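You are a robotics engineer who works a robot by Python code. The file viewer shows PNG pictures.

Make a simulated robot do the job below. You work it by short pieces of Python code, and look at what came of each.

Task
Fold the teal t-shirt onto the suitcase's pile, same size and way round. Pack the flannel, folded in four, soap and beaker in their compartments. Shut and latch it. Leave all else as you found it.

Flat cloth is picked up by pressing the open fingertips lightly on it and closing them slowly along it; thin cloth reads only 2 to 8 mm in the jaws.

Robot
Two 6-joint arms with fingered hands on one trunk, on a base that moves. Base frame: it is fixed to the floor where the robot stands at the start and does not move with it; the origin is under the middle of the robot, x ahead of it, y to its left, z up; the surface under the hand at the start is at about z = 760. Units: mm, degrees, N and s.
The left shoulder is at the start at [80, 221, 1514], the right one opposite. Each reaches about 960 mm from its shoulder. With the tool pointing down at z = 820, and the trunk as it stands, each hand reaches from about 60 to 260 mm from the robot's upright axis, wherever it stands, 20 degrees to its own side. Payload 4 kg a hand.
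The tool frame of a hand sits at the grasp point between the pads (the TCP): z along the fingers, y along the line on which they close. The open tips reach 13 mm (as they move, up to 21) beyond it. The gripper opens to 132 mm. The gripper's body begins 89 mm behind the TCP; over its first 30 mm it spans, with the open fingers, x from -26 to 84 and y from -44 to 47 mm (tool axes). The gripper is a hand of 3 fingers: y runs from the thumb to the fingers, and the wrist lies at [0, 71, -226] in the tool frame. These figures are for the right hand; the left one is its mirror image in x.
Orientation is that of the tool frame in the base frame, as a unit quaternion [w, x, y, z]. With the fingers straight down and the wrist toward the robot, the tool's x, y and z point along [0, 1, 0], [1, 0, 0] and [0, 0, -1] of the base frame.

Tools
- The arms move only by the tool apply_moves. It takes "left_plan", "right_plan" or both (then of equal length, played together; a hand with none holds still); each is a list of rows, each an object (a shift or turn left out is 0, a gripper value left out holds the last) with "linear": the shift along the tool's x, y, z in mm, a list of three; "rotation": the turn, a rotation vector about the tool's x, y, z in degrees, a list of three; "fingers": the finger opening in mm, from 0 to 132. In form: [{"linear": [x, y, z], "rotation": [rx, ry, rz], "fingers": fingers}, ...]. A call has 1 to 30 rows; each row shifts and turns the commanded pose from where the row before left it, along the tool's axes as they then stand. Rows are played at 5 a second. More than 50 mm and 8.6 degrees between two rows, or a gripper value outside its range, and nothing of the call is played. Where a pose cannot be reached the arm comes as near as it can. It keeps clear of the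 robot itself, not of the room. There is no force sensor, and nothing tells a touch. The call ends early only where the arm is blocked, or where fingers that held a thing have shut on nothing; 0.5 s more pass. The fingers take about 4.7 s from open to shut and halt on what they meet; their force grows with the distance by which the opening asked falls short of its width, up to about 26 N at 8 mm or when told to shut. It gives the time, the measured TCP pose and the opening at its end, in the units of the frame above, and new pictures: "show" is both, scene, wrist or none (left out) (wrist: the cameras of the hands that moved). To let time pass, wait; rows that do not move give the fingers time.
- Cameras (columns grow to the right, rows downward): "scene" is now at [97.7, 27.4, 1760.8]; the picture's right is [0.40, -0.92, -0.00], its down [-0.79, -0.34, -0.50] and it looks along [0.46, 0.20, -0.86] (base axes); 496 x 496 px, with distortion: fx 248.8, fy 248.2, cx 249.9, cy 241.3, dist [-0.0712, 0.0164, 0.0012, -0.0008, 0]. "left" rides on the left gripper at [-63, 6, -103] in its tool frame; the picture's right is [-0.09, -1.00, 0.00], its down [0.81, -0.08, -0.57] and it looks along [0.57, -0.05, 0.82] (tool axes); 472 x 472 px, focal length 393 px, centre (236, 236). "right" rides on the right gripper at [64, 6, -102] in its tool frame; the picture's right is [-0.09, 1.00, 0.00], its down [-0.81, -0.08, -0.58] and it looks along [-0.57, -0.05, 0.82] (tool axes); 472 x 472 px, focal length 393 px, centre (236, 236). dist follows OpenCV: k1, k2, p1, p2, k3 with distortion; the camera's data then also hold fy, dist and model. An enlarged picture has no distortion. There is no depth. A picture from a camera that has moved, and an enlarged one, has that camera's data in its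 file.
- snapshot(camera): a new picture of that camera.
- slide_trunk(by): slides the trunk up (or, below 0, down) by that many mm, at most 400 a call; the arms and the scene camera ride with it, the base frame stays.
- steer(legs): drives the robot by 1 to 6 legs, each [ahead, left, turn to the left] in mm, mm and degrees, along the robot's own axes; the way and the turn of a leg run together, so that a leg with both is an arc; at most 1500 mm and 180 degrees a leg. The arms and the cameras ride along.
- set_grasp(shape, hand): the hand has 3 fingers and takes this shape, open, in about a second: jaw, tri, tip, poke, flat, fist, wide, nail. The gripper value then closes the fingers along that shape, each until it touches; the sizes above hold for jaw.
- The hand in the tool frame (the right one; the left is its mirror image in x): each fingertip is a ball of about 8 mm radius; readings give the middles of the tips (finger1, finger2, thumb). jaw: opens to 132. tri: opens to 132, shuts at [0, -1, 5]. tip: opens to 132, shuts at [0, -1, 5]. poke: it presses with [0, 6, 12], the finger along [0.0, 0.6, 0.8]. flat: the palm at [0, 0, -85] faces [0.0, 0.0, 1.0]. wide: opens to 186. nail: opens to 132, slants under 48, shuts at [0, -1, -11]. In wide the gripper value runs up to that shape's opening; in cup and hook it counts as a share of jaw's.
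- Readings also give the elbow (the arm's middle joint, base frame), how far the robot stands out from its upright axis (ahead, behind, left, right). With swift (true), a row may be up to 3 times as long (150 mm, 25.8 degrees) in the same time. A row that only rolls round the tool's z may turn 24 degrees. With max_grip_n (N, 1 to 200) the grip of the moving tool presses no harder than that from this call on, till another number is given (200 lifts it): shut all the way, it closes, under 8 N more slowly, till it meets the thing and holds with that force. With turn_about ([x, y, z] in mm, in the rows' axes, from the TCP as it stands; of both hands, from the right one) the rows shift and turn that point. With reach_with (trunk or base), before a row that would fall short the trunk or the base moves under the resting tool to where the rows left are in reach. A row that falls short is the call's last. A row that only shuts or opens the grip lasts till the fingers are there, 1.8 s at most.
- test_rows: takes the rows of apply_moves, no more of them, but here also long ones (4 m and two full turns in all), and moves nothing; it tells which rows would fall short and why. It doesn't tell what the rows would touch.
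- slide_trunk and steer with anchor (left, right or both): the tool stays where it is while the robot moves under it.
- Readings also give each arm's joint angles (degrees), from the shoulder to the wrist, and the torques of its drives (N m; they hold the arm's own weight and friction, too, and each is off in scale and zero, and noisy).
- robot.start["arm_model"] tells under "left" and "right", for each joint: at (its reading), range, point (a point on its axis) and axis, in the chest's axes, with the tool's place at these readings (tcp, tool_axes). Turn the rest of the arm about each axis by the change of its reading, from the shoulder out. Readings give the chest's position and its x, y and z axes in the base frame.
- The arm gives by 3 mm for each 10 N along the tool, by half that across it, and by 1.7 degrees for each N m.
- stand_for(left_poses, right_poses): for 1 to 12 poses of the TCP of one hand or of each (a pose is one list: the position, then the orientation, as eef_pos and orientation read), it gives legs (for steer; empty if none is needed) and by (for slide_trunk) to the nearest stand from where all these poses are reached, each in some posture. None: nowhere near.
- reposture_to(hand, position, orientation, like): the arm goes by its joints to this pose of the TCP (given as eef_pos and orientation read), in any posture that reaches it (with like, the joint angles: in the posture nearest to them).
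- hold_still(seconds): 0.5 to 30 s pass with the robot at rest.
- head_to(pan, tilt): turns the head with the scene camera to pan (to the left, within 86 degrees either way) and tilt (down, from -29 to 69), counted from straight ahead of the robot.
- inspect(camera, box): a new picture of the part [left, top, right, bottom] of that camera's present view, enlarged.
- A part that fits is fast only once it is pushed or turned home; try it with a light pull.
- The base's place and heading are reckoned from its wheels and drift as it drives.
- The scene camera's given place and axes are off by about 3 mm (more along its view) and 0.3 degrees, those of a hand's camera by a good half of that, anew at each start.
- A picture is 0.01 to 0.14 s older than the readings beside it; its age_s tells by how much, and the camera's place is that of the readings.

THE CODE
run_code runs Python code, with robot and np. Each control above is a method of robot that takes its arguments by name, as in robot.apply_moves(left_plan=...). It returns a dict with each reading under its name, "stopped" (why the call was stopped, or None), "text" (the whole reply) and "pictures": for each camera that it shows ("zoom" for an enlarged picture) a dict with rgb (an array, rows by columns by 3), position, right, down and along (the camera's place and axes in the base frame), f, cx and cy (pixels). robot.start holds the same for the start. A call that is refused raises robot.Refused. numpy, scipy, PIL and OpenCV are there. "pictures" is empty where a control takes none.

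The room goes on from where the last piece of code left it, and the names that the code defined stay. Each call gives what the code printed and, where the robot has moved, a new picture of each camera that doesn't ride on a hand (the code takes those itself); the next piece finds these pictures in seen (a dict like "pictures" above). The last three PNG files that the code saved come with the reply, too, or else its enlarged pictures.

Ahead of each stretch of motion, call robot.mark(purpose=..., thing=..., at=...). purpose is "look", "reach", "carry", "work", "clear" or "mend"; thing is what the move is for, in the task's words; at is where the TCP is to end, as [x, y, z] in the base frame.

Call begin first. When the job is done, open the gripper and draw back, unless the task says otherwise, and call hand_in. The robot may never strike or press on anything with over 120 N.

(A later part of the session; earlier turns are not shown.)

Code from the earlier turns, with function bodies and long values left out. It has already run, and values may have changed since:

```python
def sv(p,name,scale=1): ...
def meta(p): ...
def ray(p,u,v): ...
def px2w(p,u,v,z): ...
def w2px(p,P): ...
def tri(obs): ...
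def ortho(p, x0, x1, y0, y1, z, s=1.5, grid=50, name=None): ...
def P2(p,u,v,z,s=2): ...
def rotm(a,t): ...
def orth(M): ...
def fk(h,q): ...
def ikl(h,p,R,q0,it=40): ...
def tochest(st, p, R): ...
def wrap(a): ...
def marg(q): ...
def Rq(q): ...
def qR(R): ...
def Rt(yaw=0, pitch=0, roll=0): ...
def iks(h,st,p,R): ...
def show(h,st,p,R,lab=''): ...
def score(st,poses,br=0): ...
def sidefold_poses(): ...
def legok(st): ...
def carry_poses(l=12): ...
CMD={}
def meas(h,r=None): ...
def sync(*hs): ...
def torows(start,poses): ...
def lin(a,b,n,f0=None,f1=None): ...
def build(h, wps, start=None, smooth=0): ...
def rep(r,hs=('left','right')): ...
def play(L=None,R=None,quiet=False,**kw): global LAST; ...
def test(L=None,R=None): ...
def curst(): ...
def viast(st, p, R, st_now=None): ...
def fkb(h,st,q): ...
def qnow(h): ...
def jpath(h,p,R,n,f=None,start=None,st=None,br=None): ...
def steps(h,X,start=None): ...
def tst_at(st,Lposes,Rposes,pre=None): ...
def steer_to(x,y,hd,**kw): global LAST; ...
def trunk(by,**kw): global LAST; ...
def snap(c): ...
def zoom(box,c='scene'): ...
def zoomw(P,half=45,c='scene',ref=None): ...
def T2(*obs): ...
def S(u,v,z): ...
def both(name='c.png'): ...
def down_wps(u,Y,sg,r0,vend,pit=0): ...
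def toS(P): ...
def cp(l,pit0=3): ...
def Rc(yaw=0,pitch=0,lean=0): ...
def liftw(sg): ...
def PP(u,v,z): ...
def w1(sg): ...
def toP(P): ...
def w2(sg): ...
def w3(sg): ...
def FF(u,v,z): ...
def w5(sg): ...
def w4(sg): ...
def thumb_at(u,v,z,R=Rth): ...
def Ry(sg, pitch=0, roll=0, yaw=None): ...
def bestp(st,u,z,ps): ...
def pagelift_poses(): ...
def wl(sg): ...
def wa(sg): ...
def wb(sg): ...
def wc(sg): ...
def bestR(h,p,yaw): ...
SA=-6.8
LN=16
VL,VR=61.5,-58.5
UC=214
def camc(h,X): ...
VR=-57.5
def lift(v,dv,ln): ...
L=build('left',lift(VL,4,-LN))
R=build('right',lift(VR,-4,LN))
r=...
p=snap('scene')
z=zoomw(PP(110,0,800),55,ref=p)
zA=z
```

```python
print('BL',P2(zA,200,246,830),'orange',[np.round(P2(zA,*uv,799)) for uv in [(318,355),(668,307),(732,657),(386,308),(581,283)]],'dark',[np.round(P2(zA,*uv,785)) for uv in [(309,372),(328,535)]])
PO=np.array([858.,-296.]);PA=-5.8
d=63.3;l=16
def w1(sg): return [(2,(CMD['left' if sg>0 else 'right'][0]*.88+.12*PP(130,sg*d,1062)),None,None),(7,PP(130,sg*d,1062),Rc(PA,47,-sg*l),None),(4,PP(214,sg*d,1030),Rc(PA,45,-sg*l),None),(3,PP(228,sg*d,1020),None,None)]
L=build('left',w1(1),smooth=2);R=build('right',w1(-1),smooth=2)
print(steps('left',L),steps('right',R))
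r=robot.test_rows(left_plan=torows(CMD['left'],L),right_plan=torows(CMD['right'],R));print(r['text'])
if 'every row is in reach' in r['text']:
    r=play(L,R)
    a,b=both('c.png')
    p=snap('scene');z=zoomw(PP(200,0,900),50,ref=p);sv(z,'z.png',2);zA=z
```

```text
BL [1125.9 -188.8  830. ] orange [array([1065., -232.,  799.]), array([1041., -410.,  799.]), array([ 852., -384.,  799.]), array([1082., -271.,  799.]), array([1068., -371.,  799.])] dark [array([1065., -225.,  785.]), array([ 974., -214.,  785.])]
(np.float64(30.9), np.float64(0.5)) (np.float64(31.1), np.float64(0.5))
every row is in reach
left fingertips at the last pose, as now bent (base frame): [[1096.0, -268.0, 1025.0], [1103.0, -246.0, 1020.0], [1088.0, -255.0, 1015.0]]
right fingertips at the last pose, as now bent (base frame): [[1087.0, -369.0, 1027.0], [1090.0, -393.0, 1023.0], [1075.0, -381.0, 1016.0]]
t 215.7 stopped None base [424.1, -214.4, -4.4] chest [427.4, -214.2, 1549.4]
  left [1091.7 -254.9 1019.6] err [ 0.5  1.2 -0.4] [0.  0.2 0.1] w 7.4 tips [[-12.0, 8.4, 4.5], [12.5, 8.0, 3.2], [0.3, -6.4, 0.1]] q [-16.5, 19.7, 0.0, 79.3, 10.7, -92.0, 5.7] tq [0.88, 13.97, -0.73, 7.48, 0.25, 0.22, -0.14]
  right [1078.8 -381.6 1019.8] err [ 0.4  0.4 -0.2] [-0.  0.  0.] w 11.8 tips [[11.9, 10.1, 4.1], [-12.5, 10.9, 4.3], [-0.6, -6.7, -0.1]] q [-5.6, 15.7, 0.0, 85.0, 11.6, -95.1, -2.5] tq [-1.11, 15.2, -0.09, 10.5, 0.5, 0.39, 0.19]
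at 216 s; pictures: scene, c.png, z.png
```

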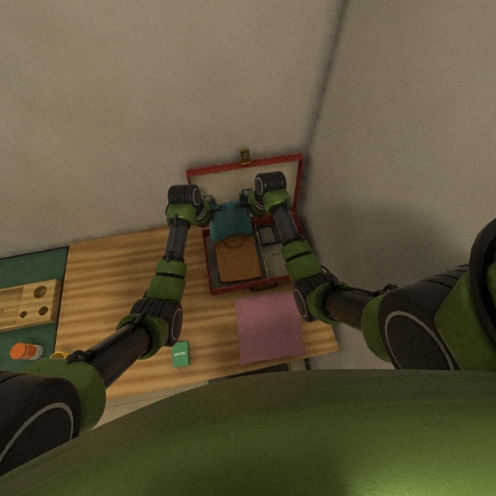

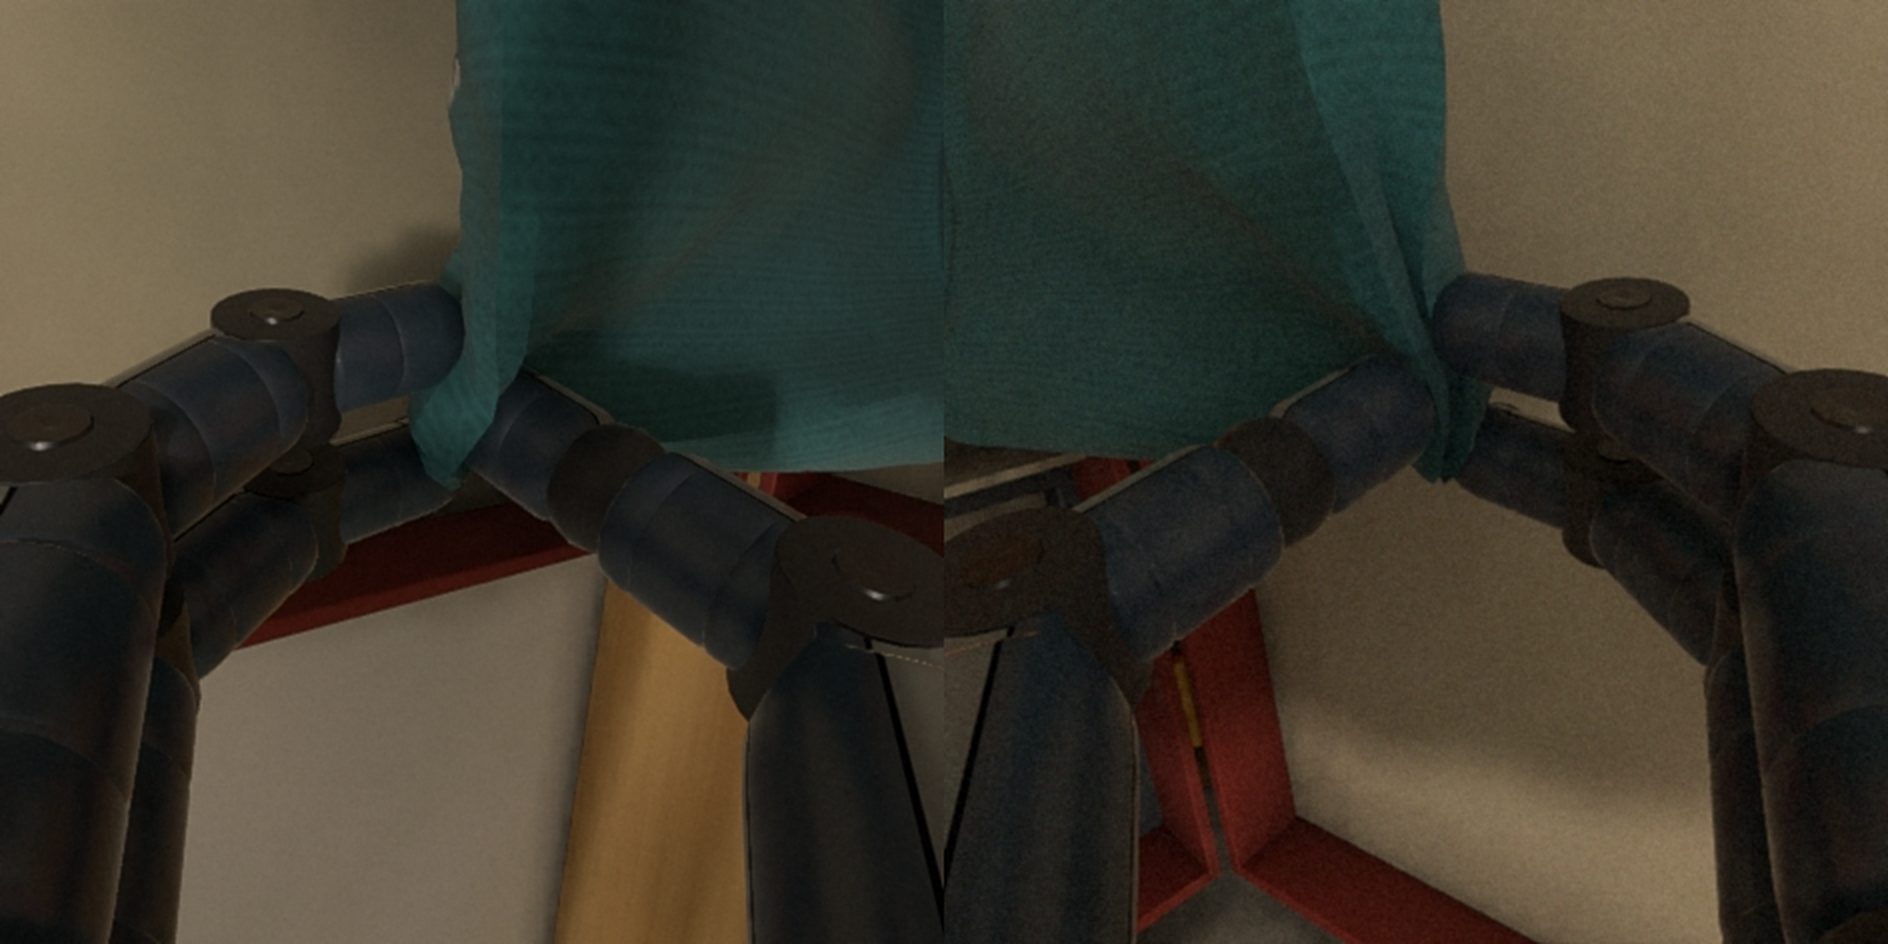

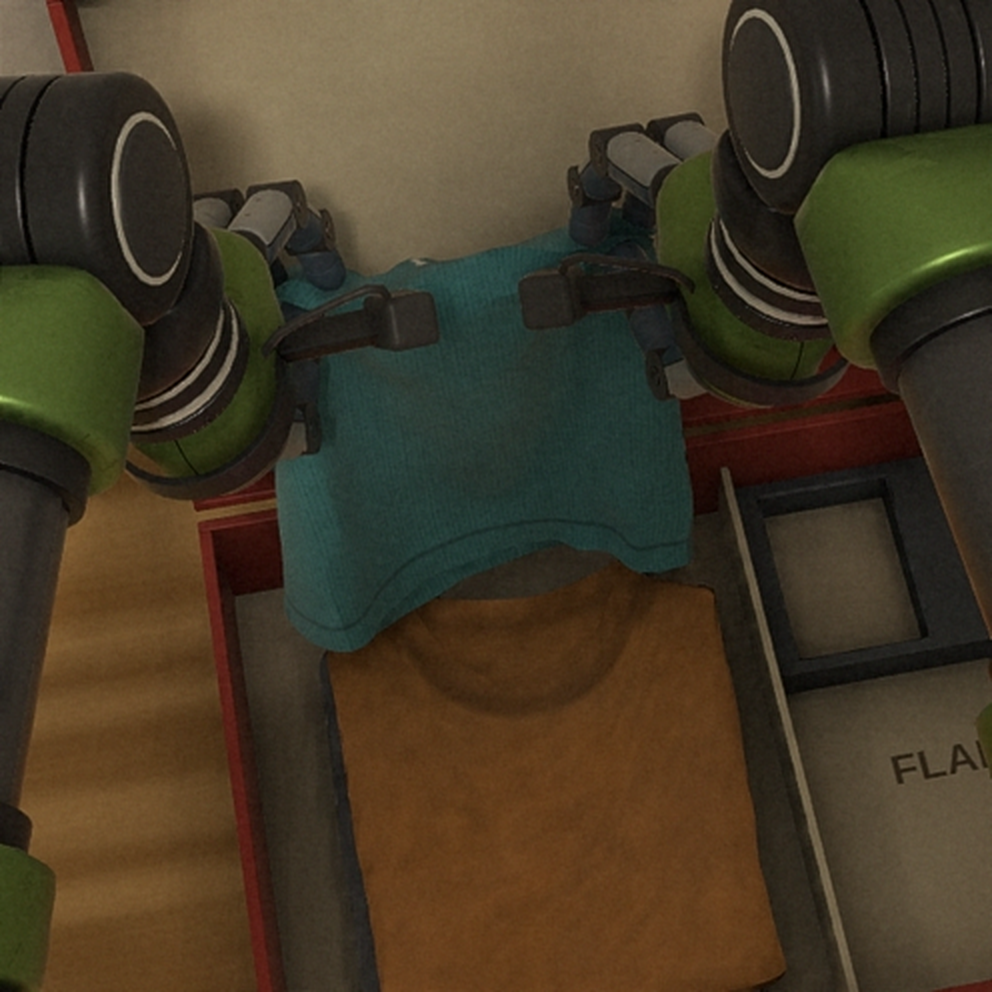

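```python
for z_ in (800,815):
    print(z_,[toP(P2(zA,*uv,z_)).tolist() for uv in [(287,615),(345,652),(550,545),(690,562)]])
print('orange',[toP(P2(zA,*uv,799)).tolist() for uv in [(330,655),(713,592),(785,975),(382,985)]])
z1=zoomw(PP(215,0,820),32,ref=p);sv(z1,'z1.png',2)
```

```text
800 [[217.0, 101.8], [192.8, 77.9], [231.2, -23.8], [209.9, -86.7]]
815 [[208.6, 100.7], [184.7, 77.1], [222.5, -23.1], [201.5, -85.0]]
orange [[193.1, 84.9], [192.7, -94.3], [2.6, -88.2], [30.4, 82.5]]
at 216 s; pictures: z1.png
```

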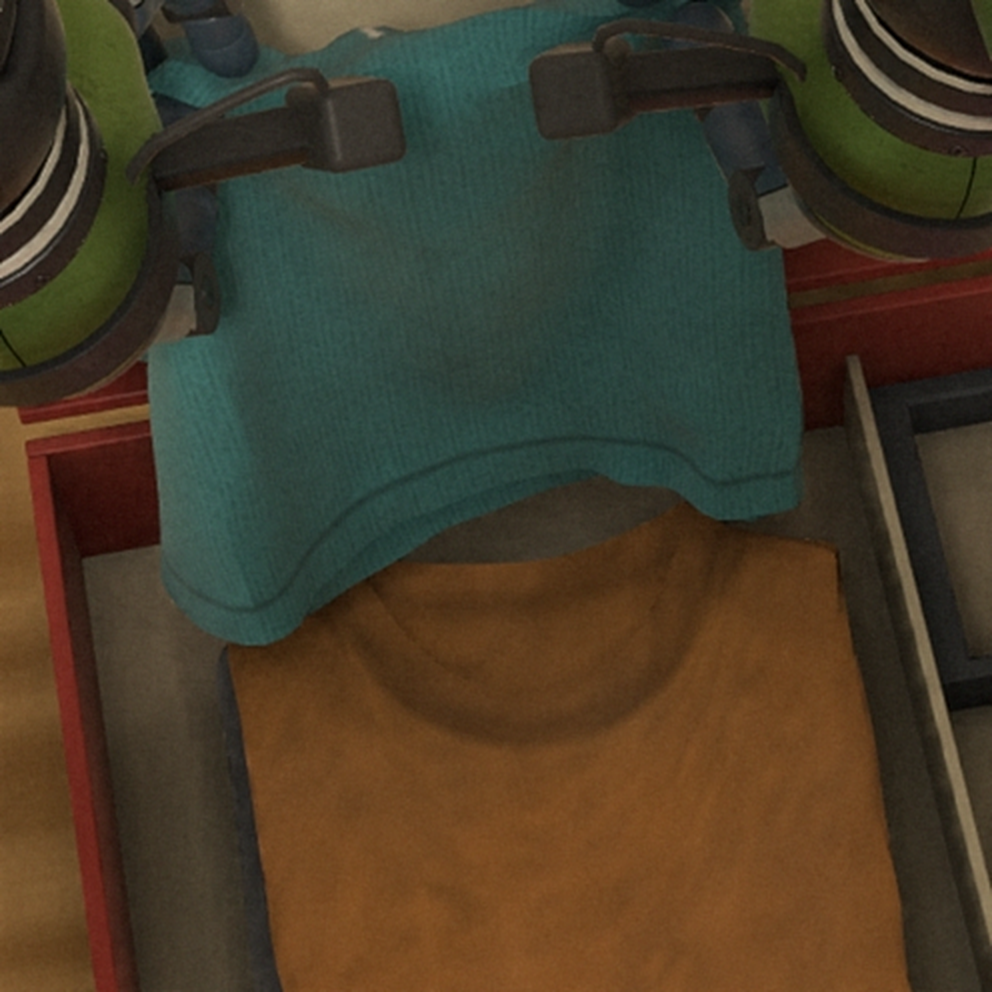

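```python
def w2(sg): return [(3,PP(233,sg*d-11,1006),Rc(PA,44,-sg*l),None),(2,PP(205,sg*d-11,982),Rc(PA,42,-sg*l),None),(7,PP(70,sg*d-6,872),Rc(PA,26,-sg*l),None),(4,PP(17,sg*d-3,841),Rc(PA,16,-sg*l),None)]
L=build('left',w2(1));R=build('right',w2(-1))
print(steps('left',L),steps('right',R))
r=robot.test_rows(left_plan=torows(CMD['left'],L),right_plan=torows(CMD['right'],R));print(r['text'])
if 'every row is in reach' in r['text']:
    r=play(L,R)
    a,b=both('c.png')
    p=snap('scene');z=zoomw(PP(110,0,820),50,ref=p);sv(z,'z.png',2);zA=z
```

```text
(np.float64(24.9), np.float64(2.5)) (np.float64(24.9), np.float64(2.5))
every row is in reach
left fingertips at the last pose, as now bent (base frame): [[888.0, -250.0, 842.0], [892.0, -228.0, 836.0], [876.0, -237.0, 838.0]]
right fingertips at the last pose, as now bent (base frame): [[880.0, -352.0, 843.0], [880.0, -375.0, 837.0], [863.0, -363.0, 840.0]]
t 220.0 stopped None base [424.1, -214.4, -4.4] chest [426.3, -214.1, 1549.4]
  left [ 881.6 -237.1  841.1] err [0.6 0.6 0.1] [-0.1  0.1  0.2] w 7.0 tips [[-12.0, 8.4, 4.5], [11.3, 6.6, 3.8], [0.3, -6.4, 0.1]] q [-20.5, 7.6, 0.0, 69.6, 20.0, -96.6, 10.7] tq [1.06, 9.09, -0.71, 6.34, 0.4, -0.47, -0.19]
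  right [ 868.6 -363.2  841.4] err [0.4 0.5 0.4] [ 0.1  0.2 -0.1] w 11.4 tips [[12.0, 10.2, 3.6], [-12.5, 10.9, 4.3], [-0.6, -6.7, -0.1]] q [-6.7, 3.0, 0.0, 75.3, 15.9, -101.4, 0.2] tq [0.05, 9.57, -0.08, 8.65, 0.74, -0.31, 0.03]
at 220 s; pictures: scene, c.png, z.png
```

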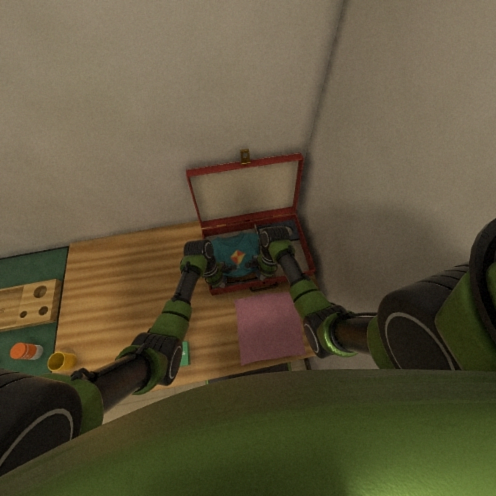

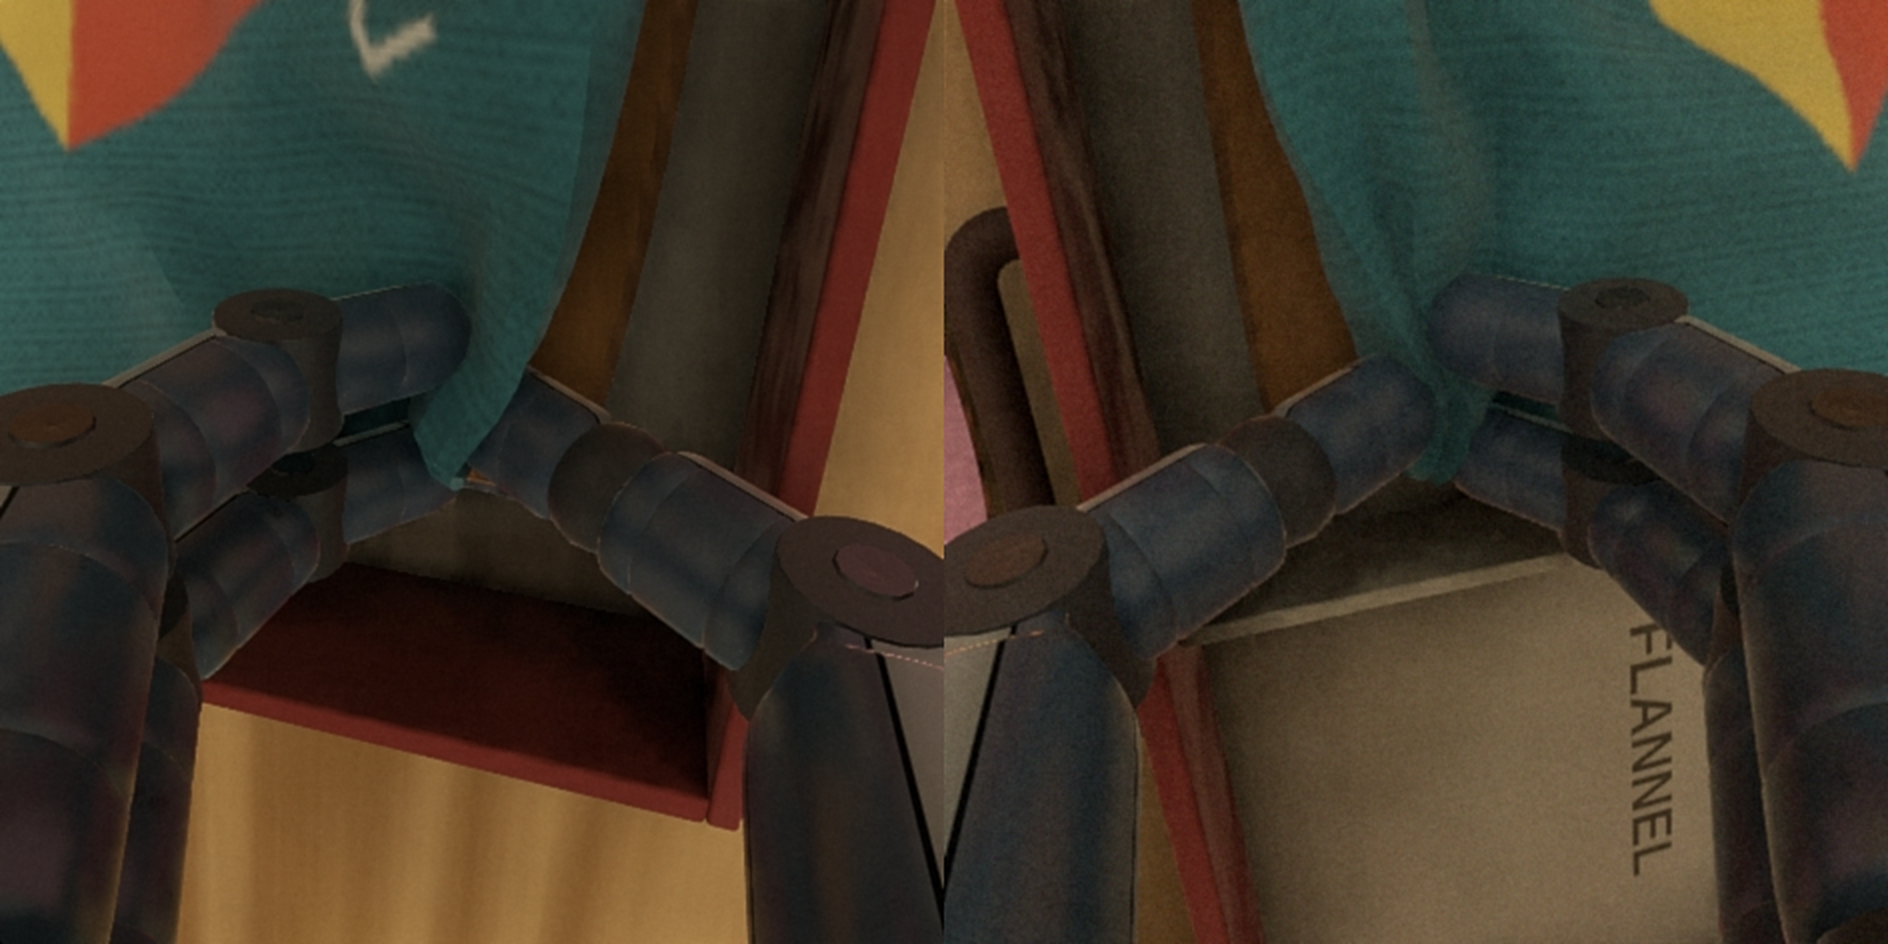

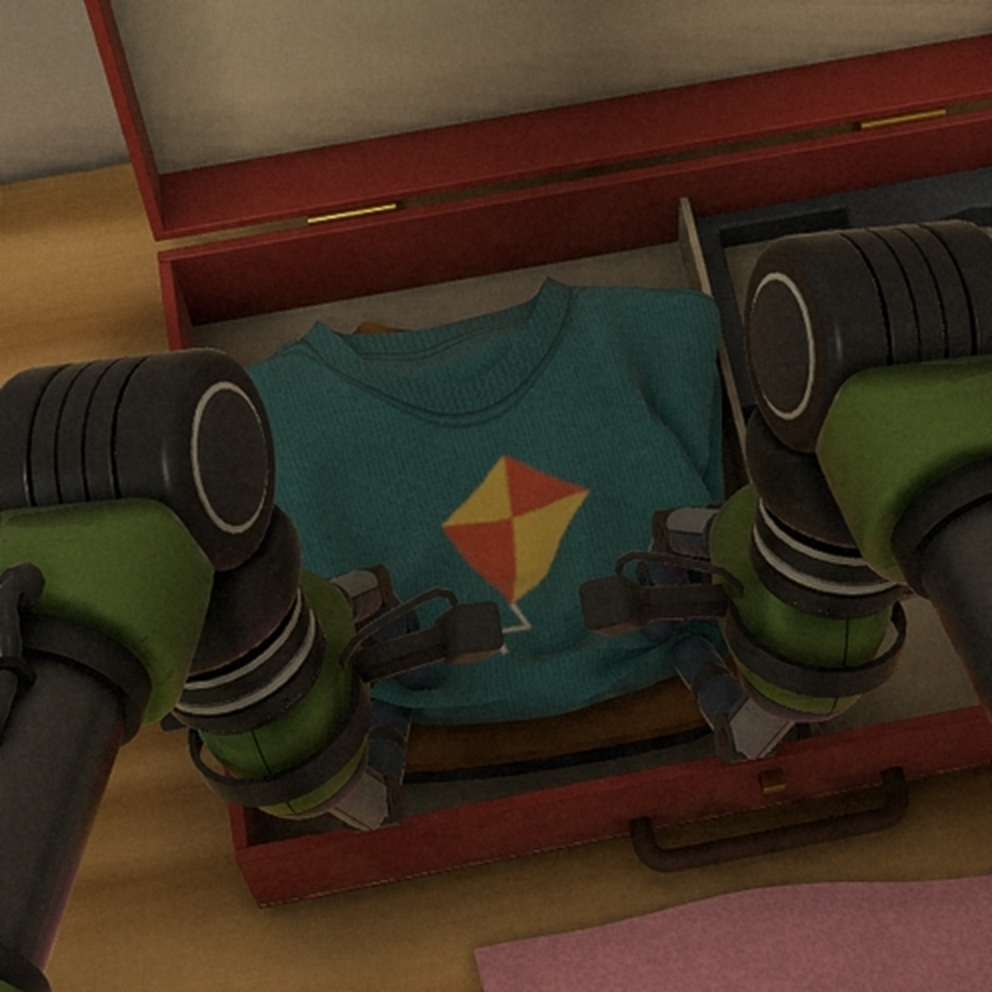

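```python
for z_ in (805,815):
    print(z_,[toP(P2(zA,*uv,z_)).tolist() for uv in [(250,372),(318,322),(550,279),(700,293),(718,320),(722,490),(480,726),(465,415)]])
z1=zoomw(PP(170,0,812),32,ref=p);sv(z1,'z1.png',2)
ortho(zA,800,1150,-480,-130,812,s=2.5,name='o.png');
```

```text
805 [[200.0, 101.3], [220.2, 67.4], [222.7, -41.8], [202.3, -109.1], [186.7, -114.4], [101.5, -98.6], [12.5, 24.9], [159.9, 8.2]]
815 [[194.5, 100.6], [214.4, 67.0], [217.0, -41.1], [196.8, -107.7], [181.3, -113.0], [97.0, -97.3], [8.9, 24.9], [154.8, 8.4]]
at 220 s; pictures: z1.png, o.png
```

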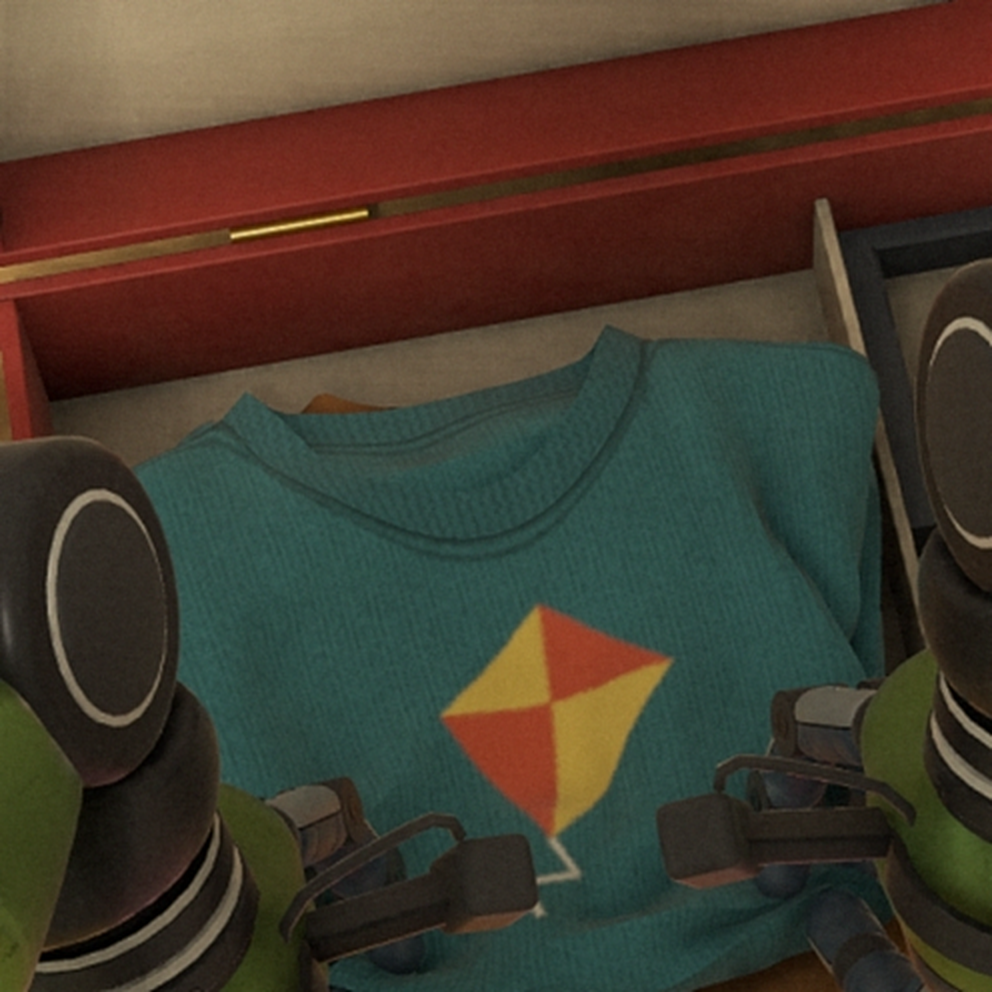

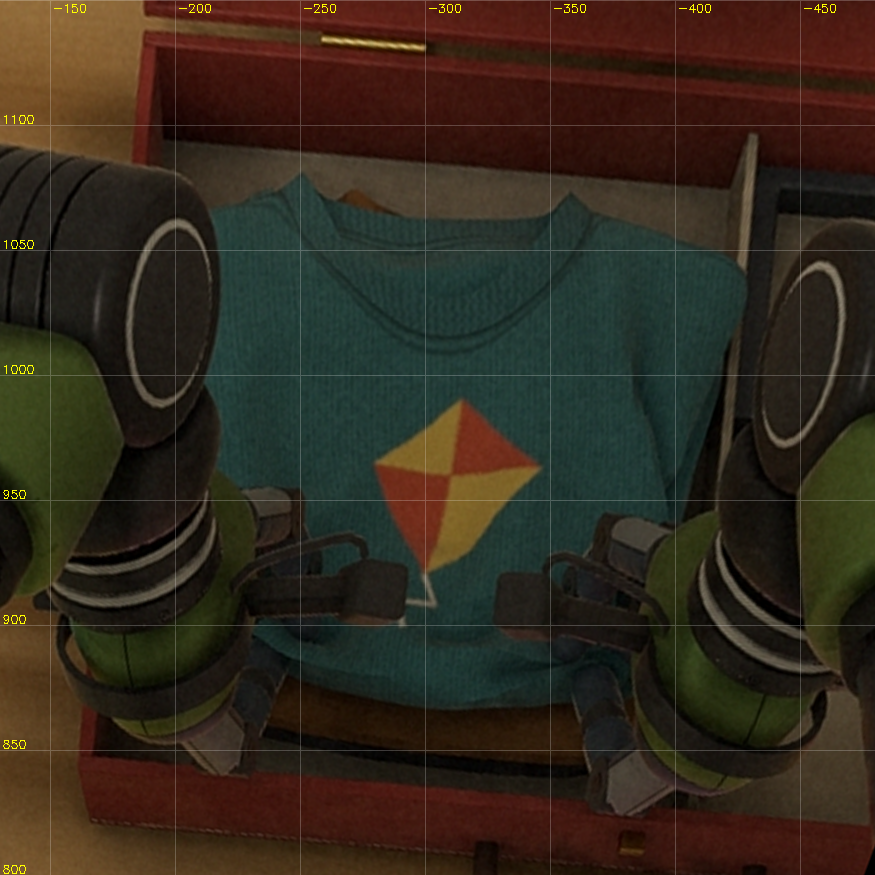

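```python
def Rg(sg,pitch,lean,tw): return Rc(PA,pitch,-sg*lean)@rotm([0,0,1],np.radians(-sg*tw))
def handpts(h,P,Rr):
    s_=-1 if h=='left' else 1
    pts=[((12,8,4),8),((-12,8,4),8),((0,-8,2),8),((12,38,-32),11),((-12,38,-32),11),((0,-38,-34),11),((12,30,-75),13),((-12,30,-75),13),((0,-32,-85),13),((0,0,-120),42),((0,10,-165),45),((64,6,-102),24),((0,71,-226),62)]
    return [(P+Rr@np.array([s_*q[0],q[1],q[2]],float),r_) for q,r_ in pts]
def gap(Lp,Rp):
    A=handpts('left',*Lp[:2]);B=handpts('right',*Rp[:2])
    return min((round(np.linalg.norm(a_-b_)-r1-r2),i,j) for i,(a_,r1) in enumerate(A) for j,(b_,r2) in enumerate(B))
st=curst()
print('now',gap(CMD['left'],CMD['right']))
for dd,ln,tw in ((30,27,30),(30,24,35),(28,22,45),(25,25,45)):
    print(dd,ln,tw,gap((PP(0,dd,1000),Rg(1,40,ln,tw)),(PP(0,-dd,1000),Rg(-1,40,ln,tw))))
    for u_,z_,pt in ((215,1025,44),(70,872,26),(12,848,18)):
        for h,sg in(('left',1),('right',-1)): show(h,st,PP(u_,sg*dd-8,z_),Rg(sg,pt,ln,tw),'  %d'%u_)
```

```text
now (12, 11, 11)
30 27 30 (11, 11, 11)
  215 left [-14.  19.  76.  39. -88.  18.] m 27 alt m 10 elbow [ 676.  -47. 1205.] wrist [1004. -154. 1200.]
  215 right [  1.  16.  81.  40. -97.  10.] m 18 alt m 2 elbow [ 628. -450. 1195.] wrist [ 971. -480. 1201.]
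  70 left [-16.   9.  67.  43. -86.  19.] m 29 alt m 11 elbow [ 614.  -32. 1182.] wrist [ 918. -145. 1065.]
  70 right [  0.   5.  73.  40. -95.   9.] m 20 alt m 1 elbow [ 560. -444. 1175.] wrist [ 884. -471. 1065.]
  12 left [-17.   5.  68.  45. -89.  22.] m 26 alt m 14 elbow [ 592.  -25. 1176.] wrist [ 887. -141. 1043.]
  12 right [  0.   1.  73.  40. -99.  12.] m 16 alt m 4 elbow [ 536. -442. 1172.] wrist [ 854. -468. 1043.]
30 24 35 (5, 11, 11)
  215 left [-14.  18.  77.  39. -86.  24.] m 29 alt m 16 elbow [ 672.  -48. 1203.] wrist [ 998. -158. 1201.]
  215 right [ -0.  15.  83.  41. -95.  17.] m 20 alt m 9 elbow [ 622. -448. 1193.] wrist [ 965. -474. 1202.]
  70 left [-17.   8.  69.  44. -84.  25.] m 31 alt m 17 elbow [ 609.  -31. 1180.] wrist [ 912. -149. 1068.]
  70 right [ -0.   4.  74.  41. -93.  16.] m 22 alt m 8 elbow [ 553. -443. 1174.] wrist [ 880. -466. 1068.]
  12 left [-18.   5.  70.  46. -87.  29.] m 28 alt m 21 elbow [ 587.  -24. 1175.] wrist [ 882. -146. 1046.]
  12 right [ -1.   0.  75.  42. -97.  19.] m 18 alt m 11 elbow [ 530. -441. 1171.] wrist [ 850. -463. 1046.]
28 22 45 (8, 11, 11)
  215 left [-14.  17.  78.  43. -82.  32.] m 33 alt m 24 elbow [ 666.  -46. 1200.] wrist [ 991. -157. 1197.]
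  215 right [ -0.  14.  83.  45. -91.  25.] m 24 alt m 17 elbow [ 616. -448. 1191.] wrist [ 959. -474. 1197.]
  70 left [-17.   7.  70.  48. -80.  33.] m 35 alt m 25 elbow [ 603.  -29. 1179.] wrist [ 905. -148. 1065.]
  70 right [ -0.   3.  75.  45. -90.  24.] m 25 alt m 16 elbow [ 547. -442. 1173.] wrist [ 872. -465. 1065.]
  12 left [-18.   3.  71.  50. -82.  37.] m 33 alt m 29 elbow [ 580.  -22. 1174.] wrist [ 874. -145. 1044.]
  12 right [ -1.  -1.  76.  46. -94.  28.] m 21 alt m 20 elbow [ 522. -441. 1170.] wrist [ 842. -462. 1045.]
25 25 45 (8, 5, 5)
  215 left [-14.  18.  76.  46. -83.  29.] m 32 alt m 21 elbow [ 670.  -45. 1202.] wrist [ 997. -151. 1191.]
  215 right [  1.  14.  82.  47. -92.  23.] m 23 alt m 15 elbow [ 621. -450. 1192.] wrist [ 963. -481. 1192.]
  70 left [-16.   8.  68.  50. -80.  30.] m 35 alt m 22 elbow [ 607.  -29. 1180.] wrist [ 908. -142. 1058.]
  70 right [  1.   4.  73.  48. -91.  22.] m 24 alt m 14 elbow [ 552. -444. 1174.] wrist [ 875. -472. 1059.]
  12 left [-17.   4.  69.  52. -83.  34.] m 32 alt m 26 elbow [ 584.  -22. 1175.] wrist [ 877. -139. 1038.]
  12 right [  1.  -0.  74.  48. -95.  25.] m 20 alt m 17 elbow [ 527. -442. 1171.] wrist [ 843. -469. 1038.]
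at 220 s; pictures: none, as the robot has not moved
```

```python
DG,LG,TG=29,27,35
def up(sg): return [(3,PP(58,sg*63-5,874),Rg(sg,24,16,0),None),(4,PP(135,sg*56-7,948),Rg(sg,35,20,12),None),(5,PP(196,sg*36-8,1022),Rg(sg,43,26,31),None),(3,PP(208,sg*DG-8,1032),Rg(sg,44,LG,TG),None)]
L=build('left',up(1),smooth=1);R=build('right',up(-1),smooth=1)
print(steps('left',L),steps('right',R),[gap(l_,r_)[0] for l_,r_ in zip(L,R)])
r=robot.test_rows(left_plan=torows(CMD['left'],L),right_plan=torows(CMD['right'],R));print(r['text'])
if 'every row is in reach' in r['text']:
    robot.mark(purpose='mend',thing='teal t-shirt',at=[float(v) for v in L[-1][0]])
    r=play(L,R)
    a,b=both('c.png')
    p=snap('scene');z=zoomw(PP(200,0,900),50,ref=p);sv(z,'z.png',2);zB=z
```

```text
(np.float64(26.8), np.float64(3.7)) (np.float64(26.7), np.float64(3.7)) [12, 11, 10, 13, 15, 17, 17, 19, 19, 19, 20, 21, 19, 17, 15]
every row is in reach
left fingertips at the last pose, as now bent (base frame): [[1077.0, -303.0, 1040.0], [1075.0, -286.0, 1024.0], [1063.0, -299.0, 1029.0]]
right fingertips at the last pose, as now bent (base frame): [[1074.0, -349.0, 1042.0], [1070.0, -367.0, 1026.0], [1057.0, -350.0, 1030.0]]
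t 224.1 stopped None base [424.1, -214.4, -4.4] chest [427.4, -214.3, 1549.4]
  left [1067.9 -295.5 1031.4] err [ 0.8  0.6 -0.6] [ 0.1  0.1 -0.2] w 6.8 tips [[-12.0, 8.4, 4.5], [11.3, 6.6, 3.8], [0.3, -6.4, 0.1]] q [-12.7, 18.1, 0.0, 78.3, 41.8, -88.2, 21.5] tq [0.31, 13.36, -0.72, 7.88, 0.88, 0.16, -0.28]
  right [1061.7 -352.8 1032.1] err [0.5 1.  0.1] [-0.1  0.   0.1] w 9.9 tips [[11.5, 10.7, 4.4], [-12.5, 10.9, 4.3], [0.2, -5.2, 0.0]] q [0.3, 14.8, 0.0, 83.0, 42.8, -96.3, 14.6] tq [-1.97, 14.78, 0.03, 10.6, 1.42, 0.3, -0.01]
at 225 s; pictures: scene, c.png, z.png
```

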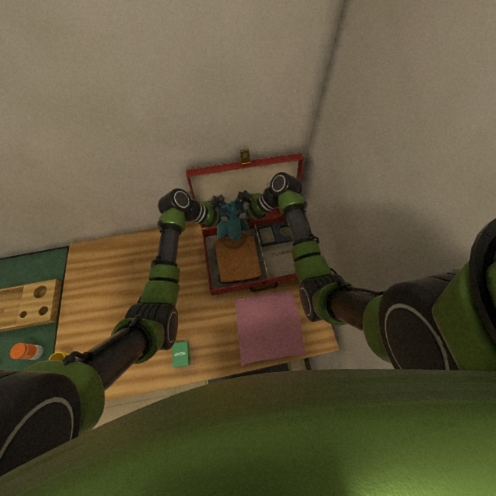

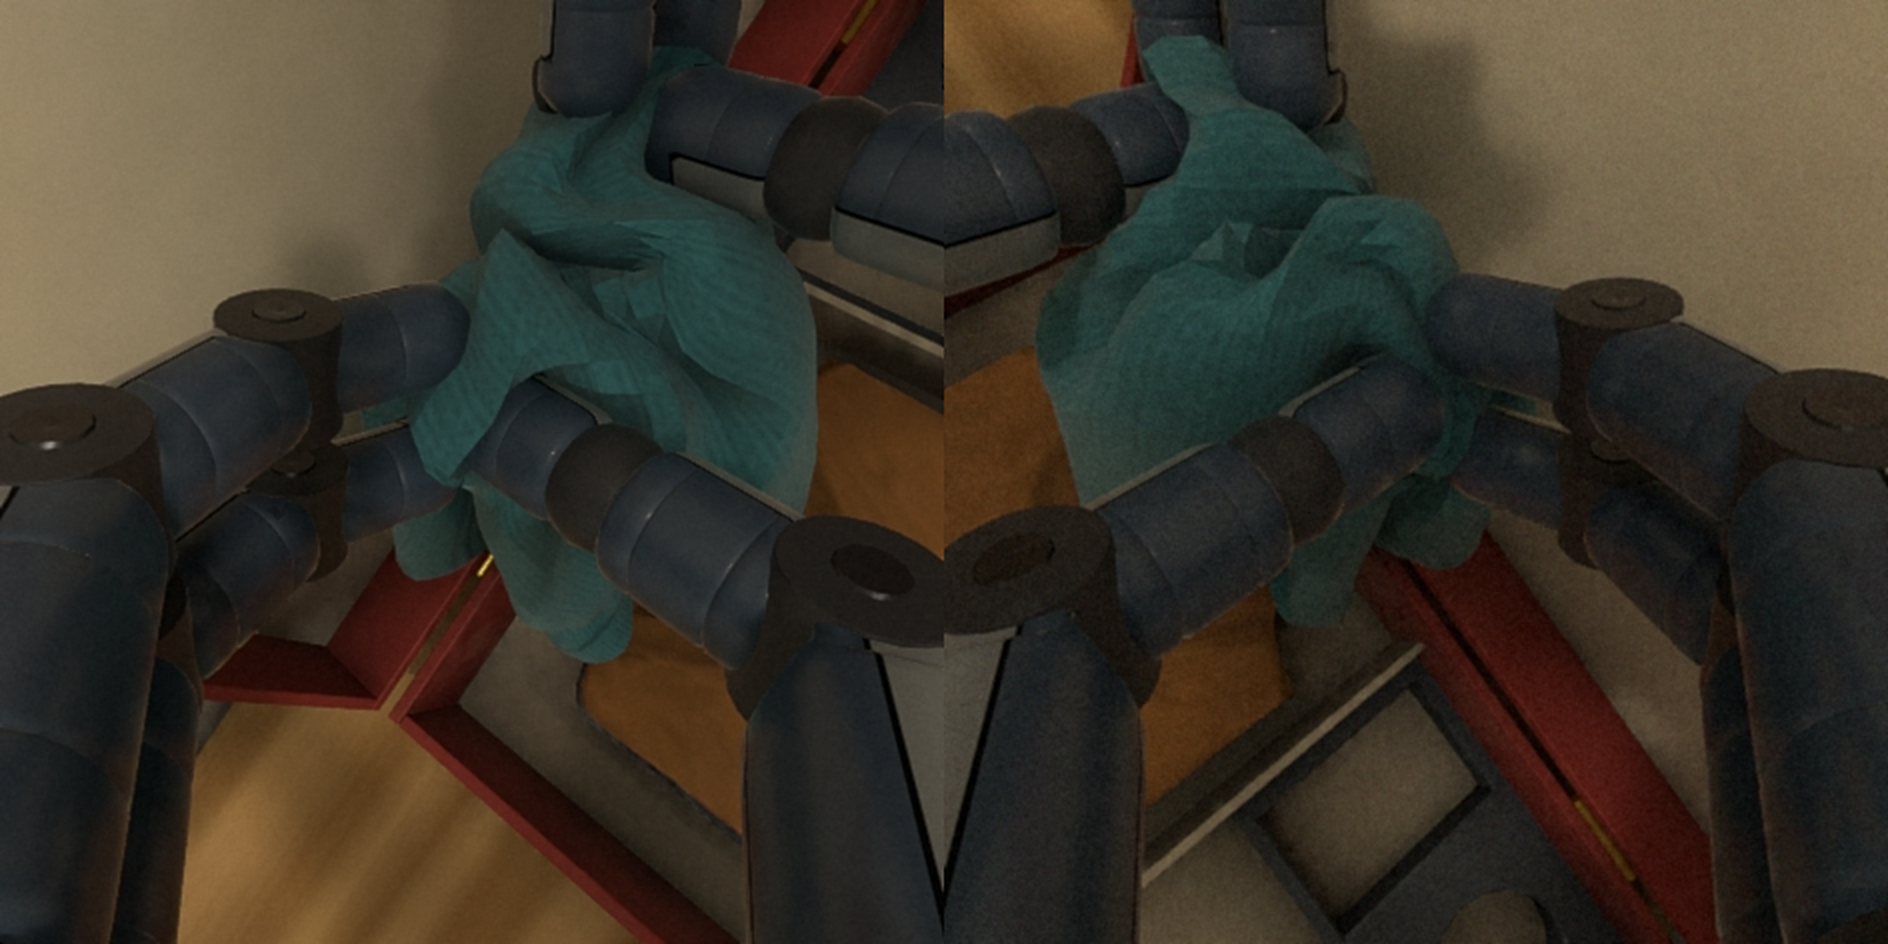

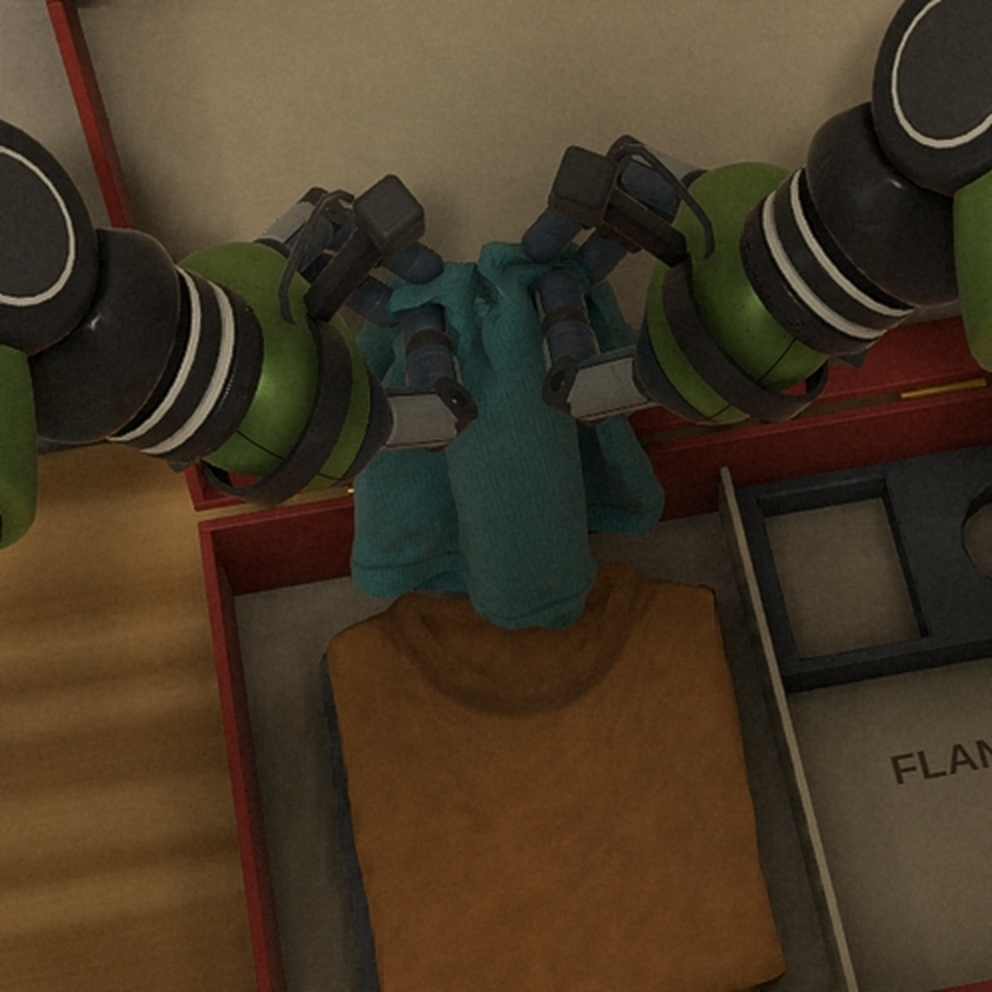

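```python
DG,LG,TG=39,25,20
L=build('left',[(4,PP(220,DG-8,1022),Rg(1,44,LG,TG),None)]);R=build('right',[(4,PP(220,-DG-8,1022),Rg(-1,44,LG,TG),None)])
print([gap(l_,r_)[0] for l_,r_ in zip(L,R)])
r=play(L,R)
a,b=both('c.png')
p=snap('scene');z=zoomw(PP(200,0,900),50,ref=p);sv(z,'z.png',2);zB=z
```

```text
[14, 12, 11, 11]
t 226.6 stopped None base [424.1, -214.4, -4.4] chest [427.5, -214.3, 1549.4]
  left [1080.7 -287.  1021.8] err [ 0.7  0.4 -0.2] [-0.   0.3  0.4] w 6.8 tips [[-12.0, 8.4, 4.5], [11.3, 6.6, 3.8], [0.3, -6.4, 0.1]] q [-13.9, 20.0, 0.0, 76.3, 31.0, -89.6, 12.7] tq [0.94, 13.58, -0.84, 7.66, 0.65, 0.17, -0.18]
  right [1073.  -363.5 1021.9] err [ 0.9  1.5 -0.1] [-0.   0.1  0.2] w 9.1 tips [[12.4, 10.0, 4.0], [-11.6, 9.7, 3.7], [0.2, -5.2, 0.0]] q [-1.0, 16.7, 0.0, 81.2, 31.7, -96.6, 4.1] tq [0.47, 14.69, -0.1, 11.07, 1.04, 0.17, -0.02]
at 227 s; pictures: scene, c.png, z.png
```

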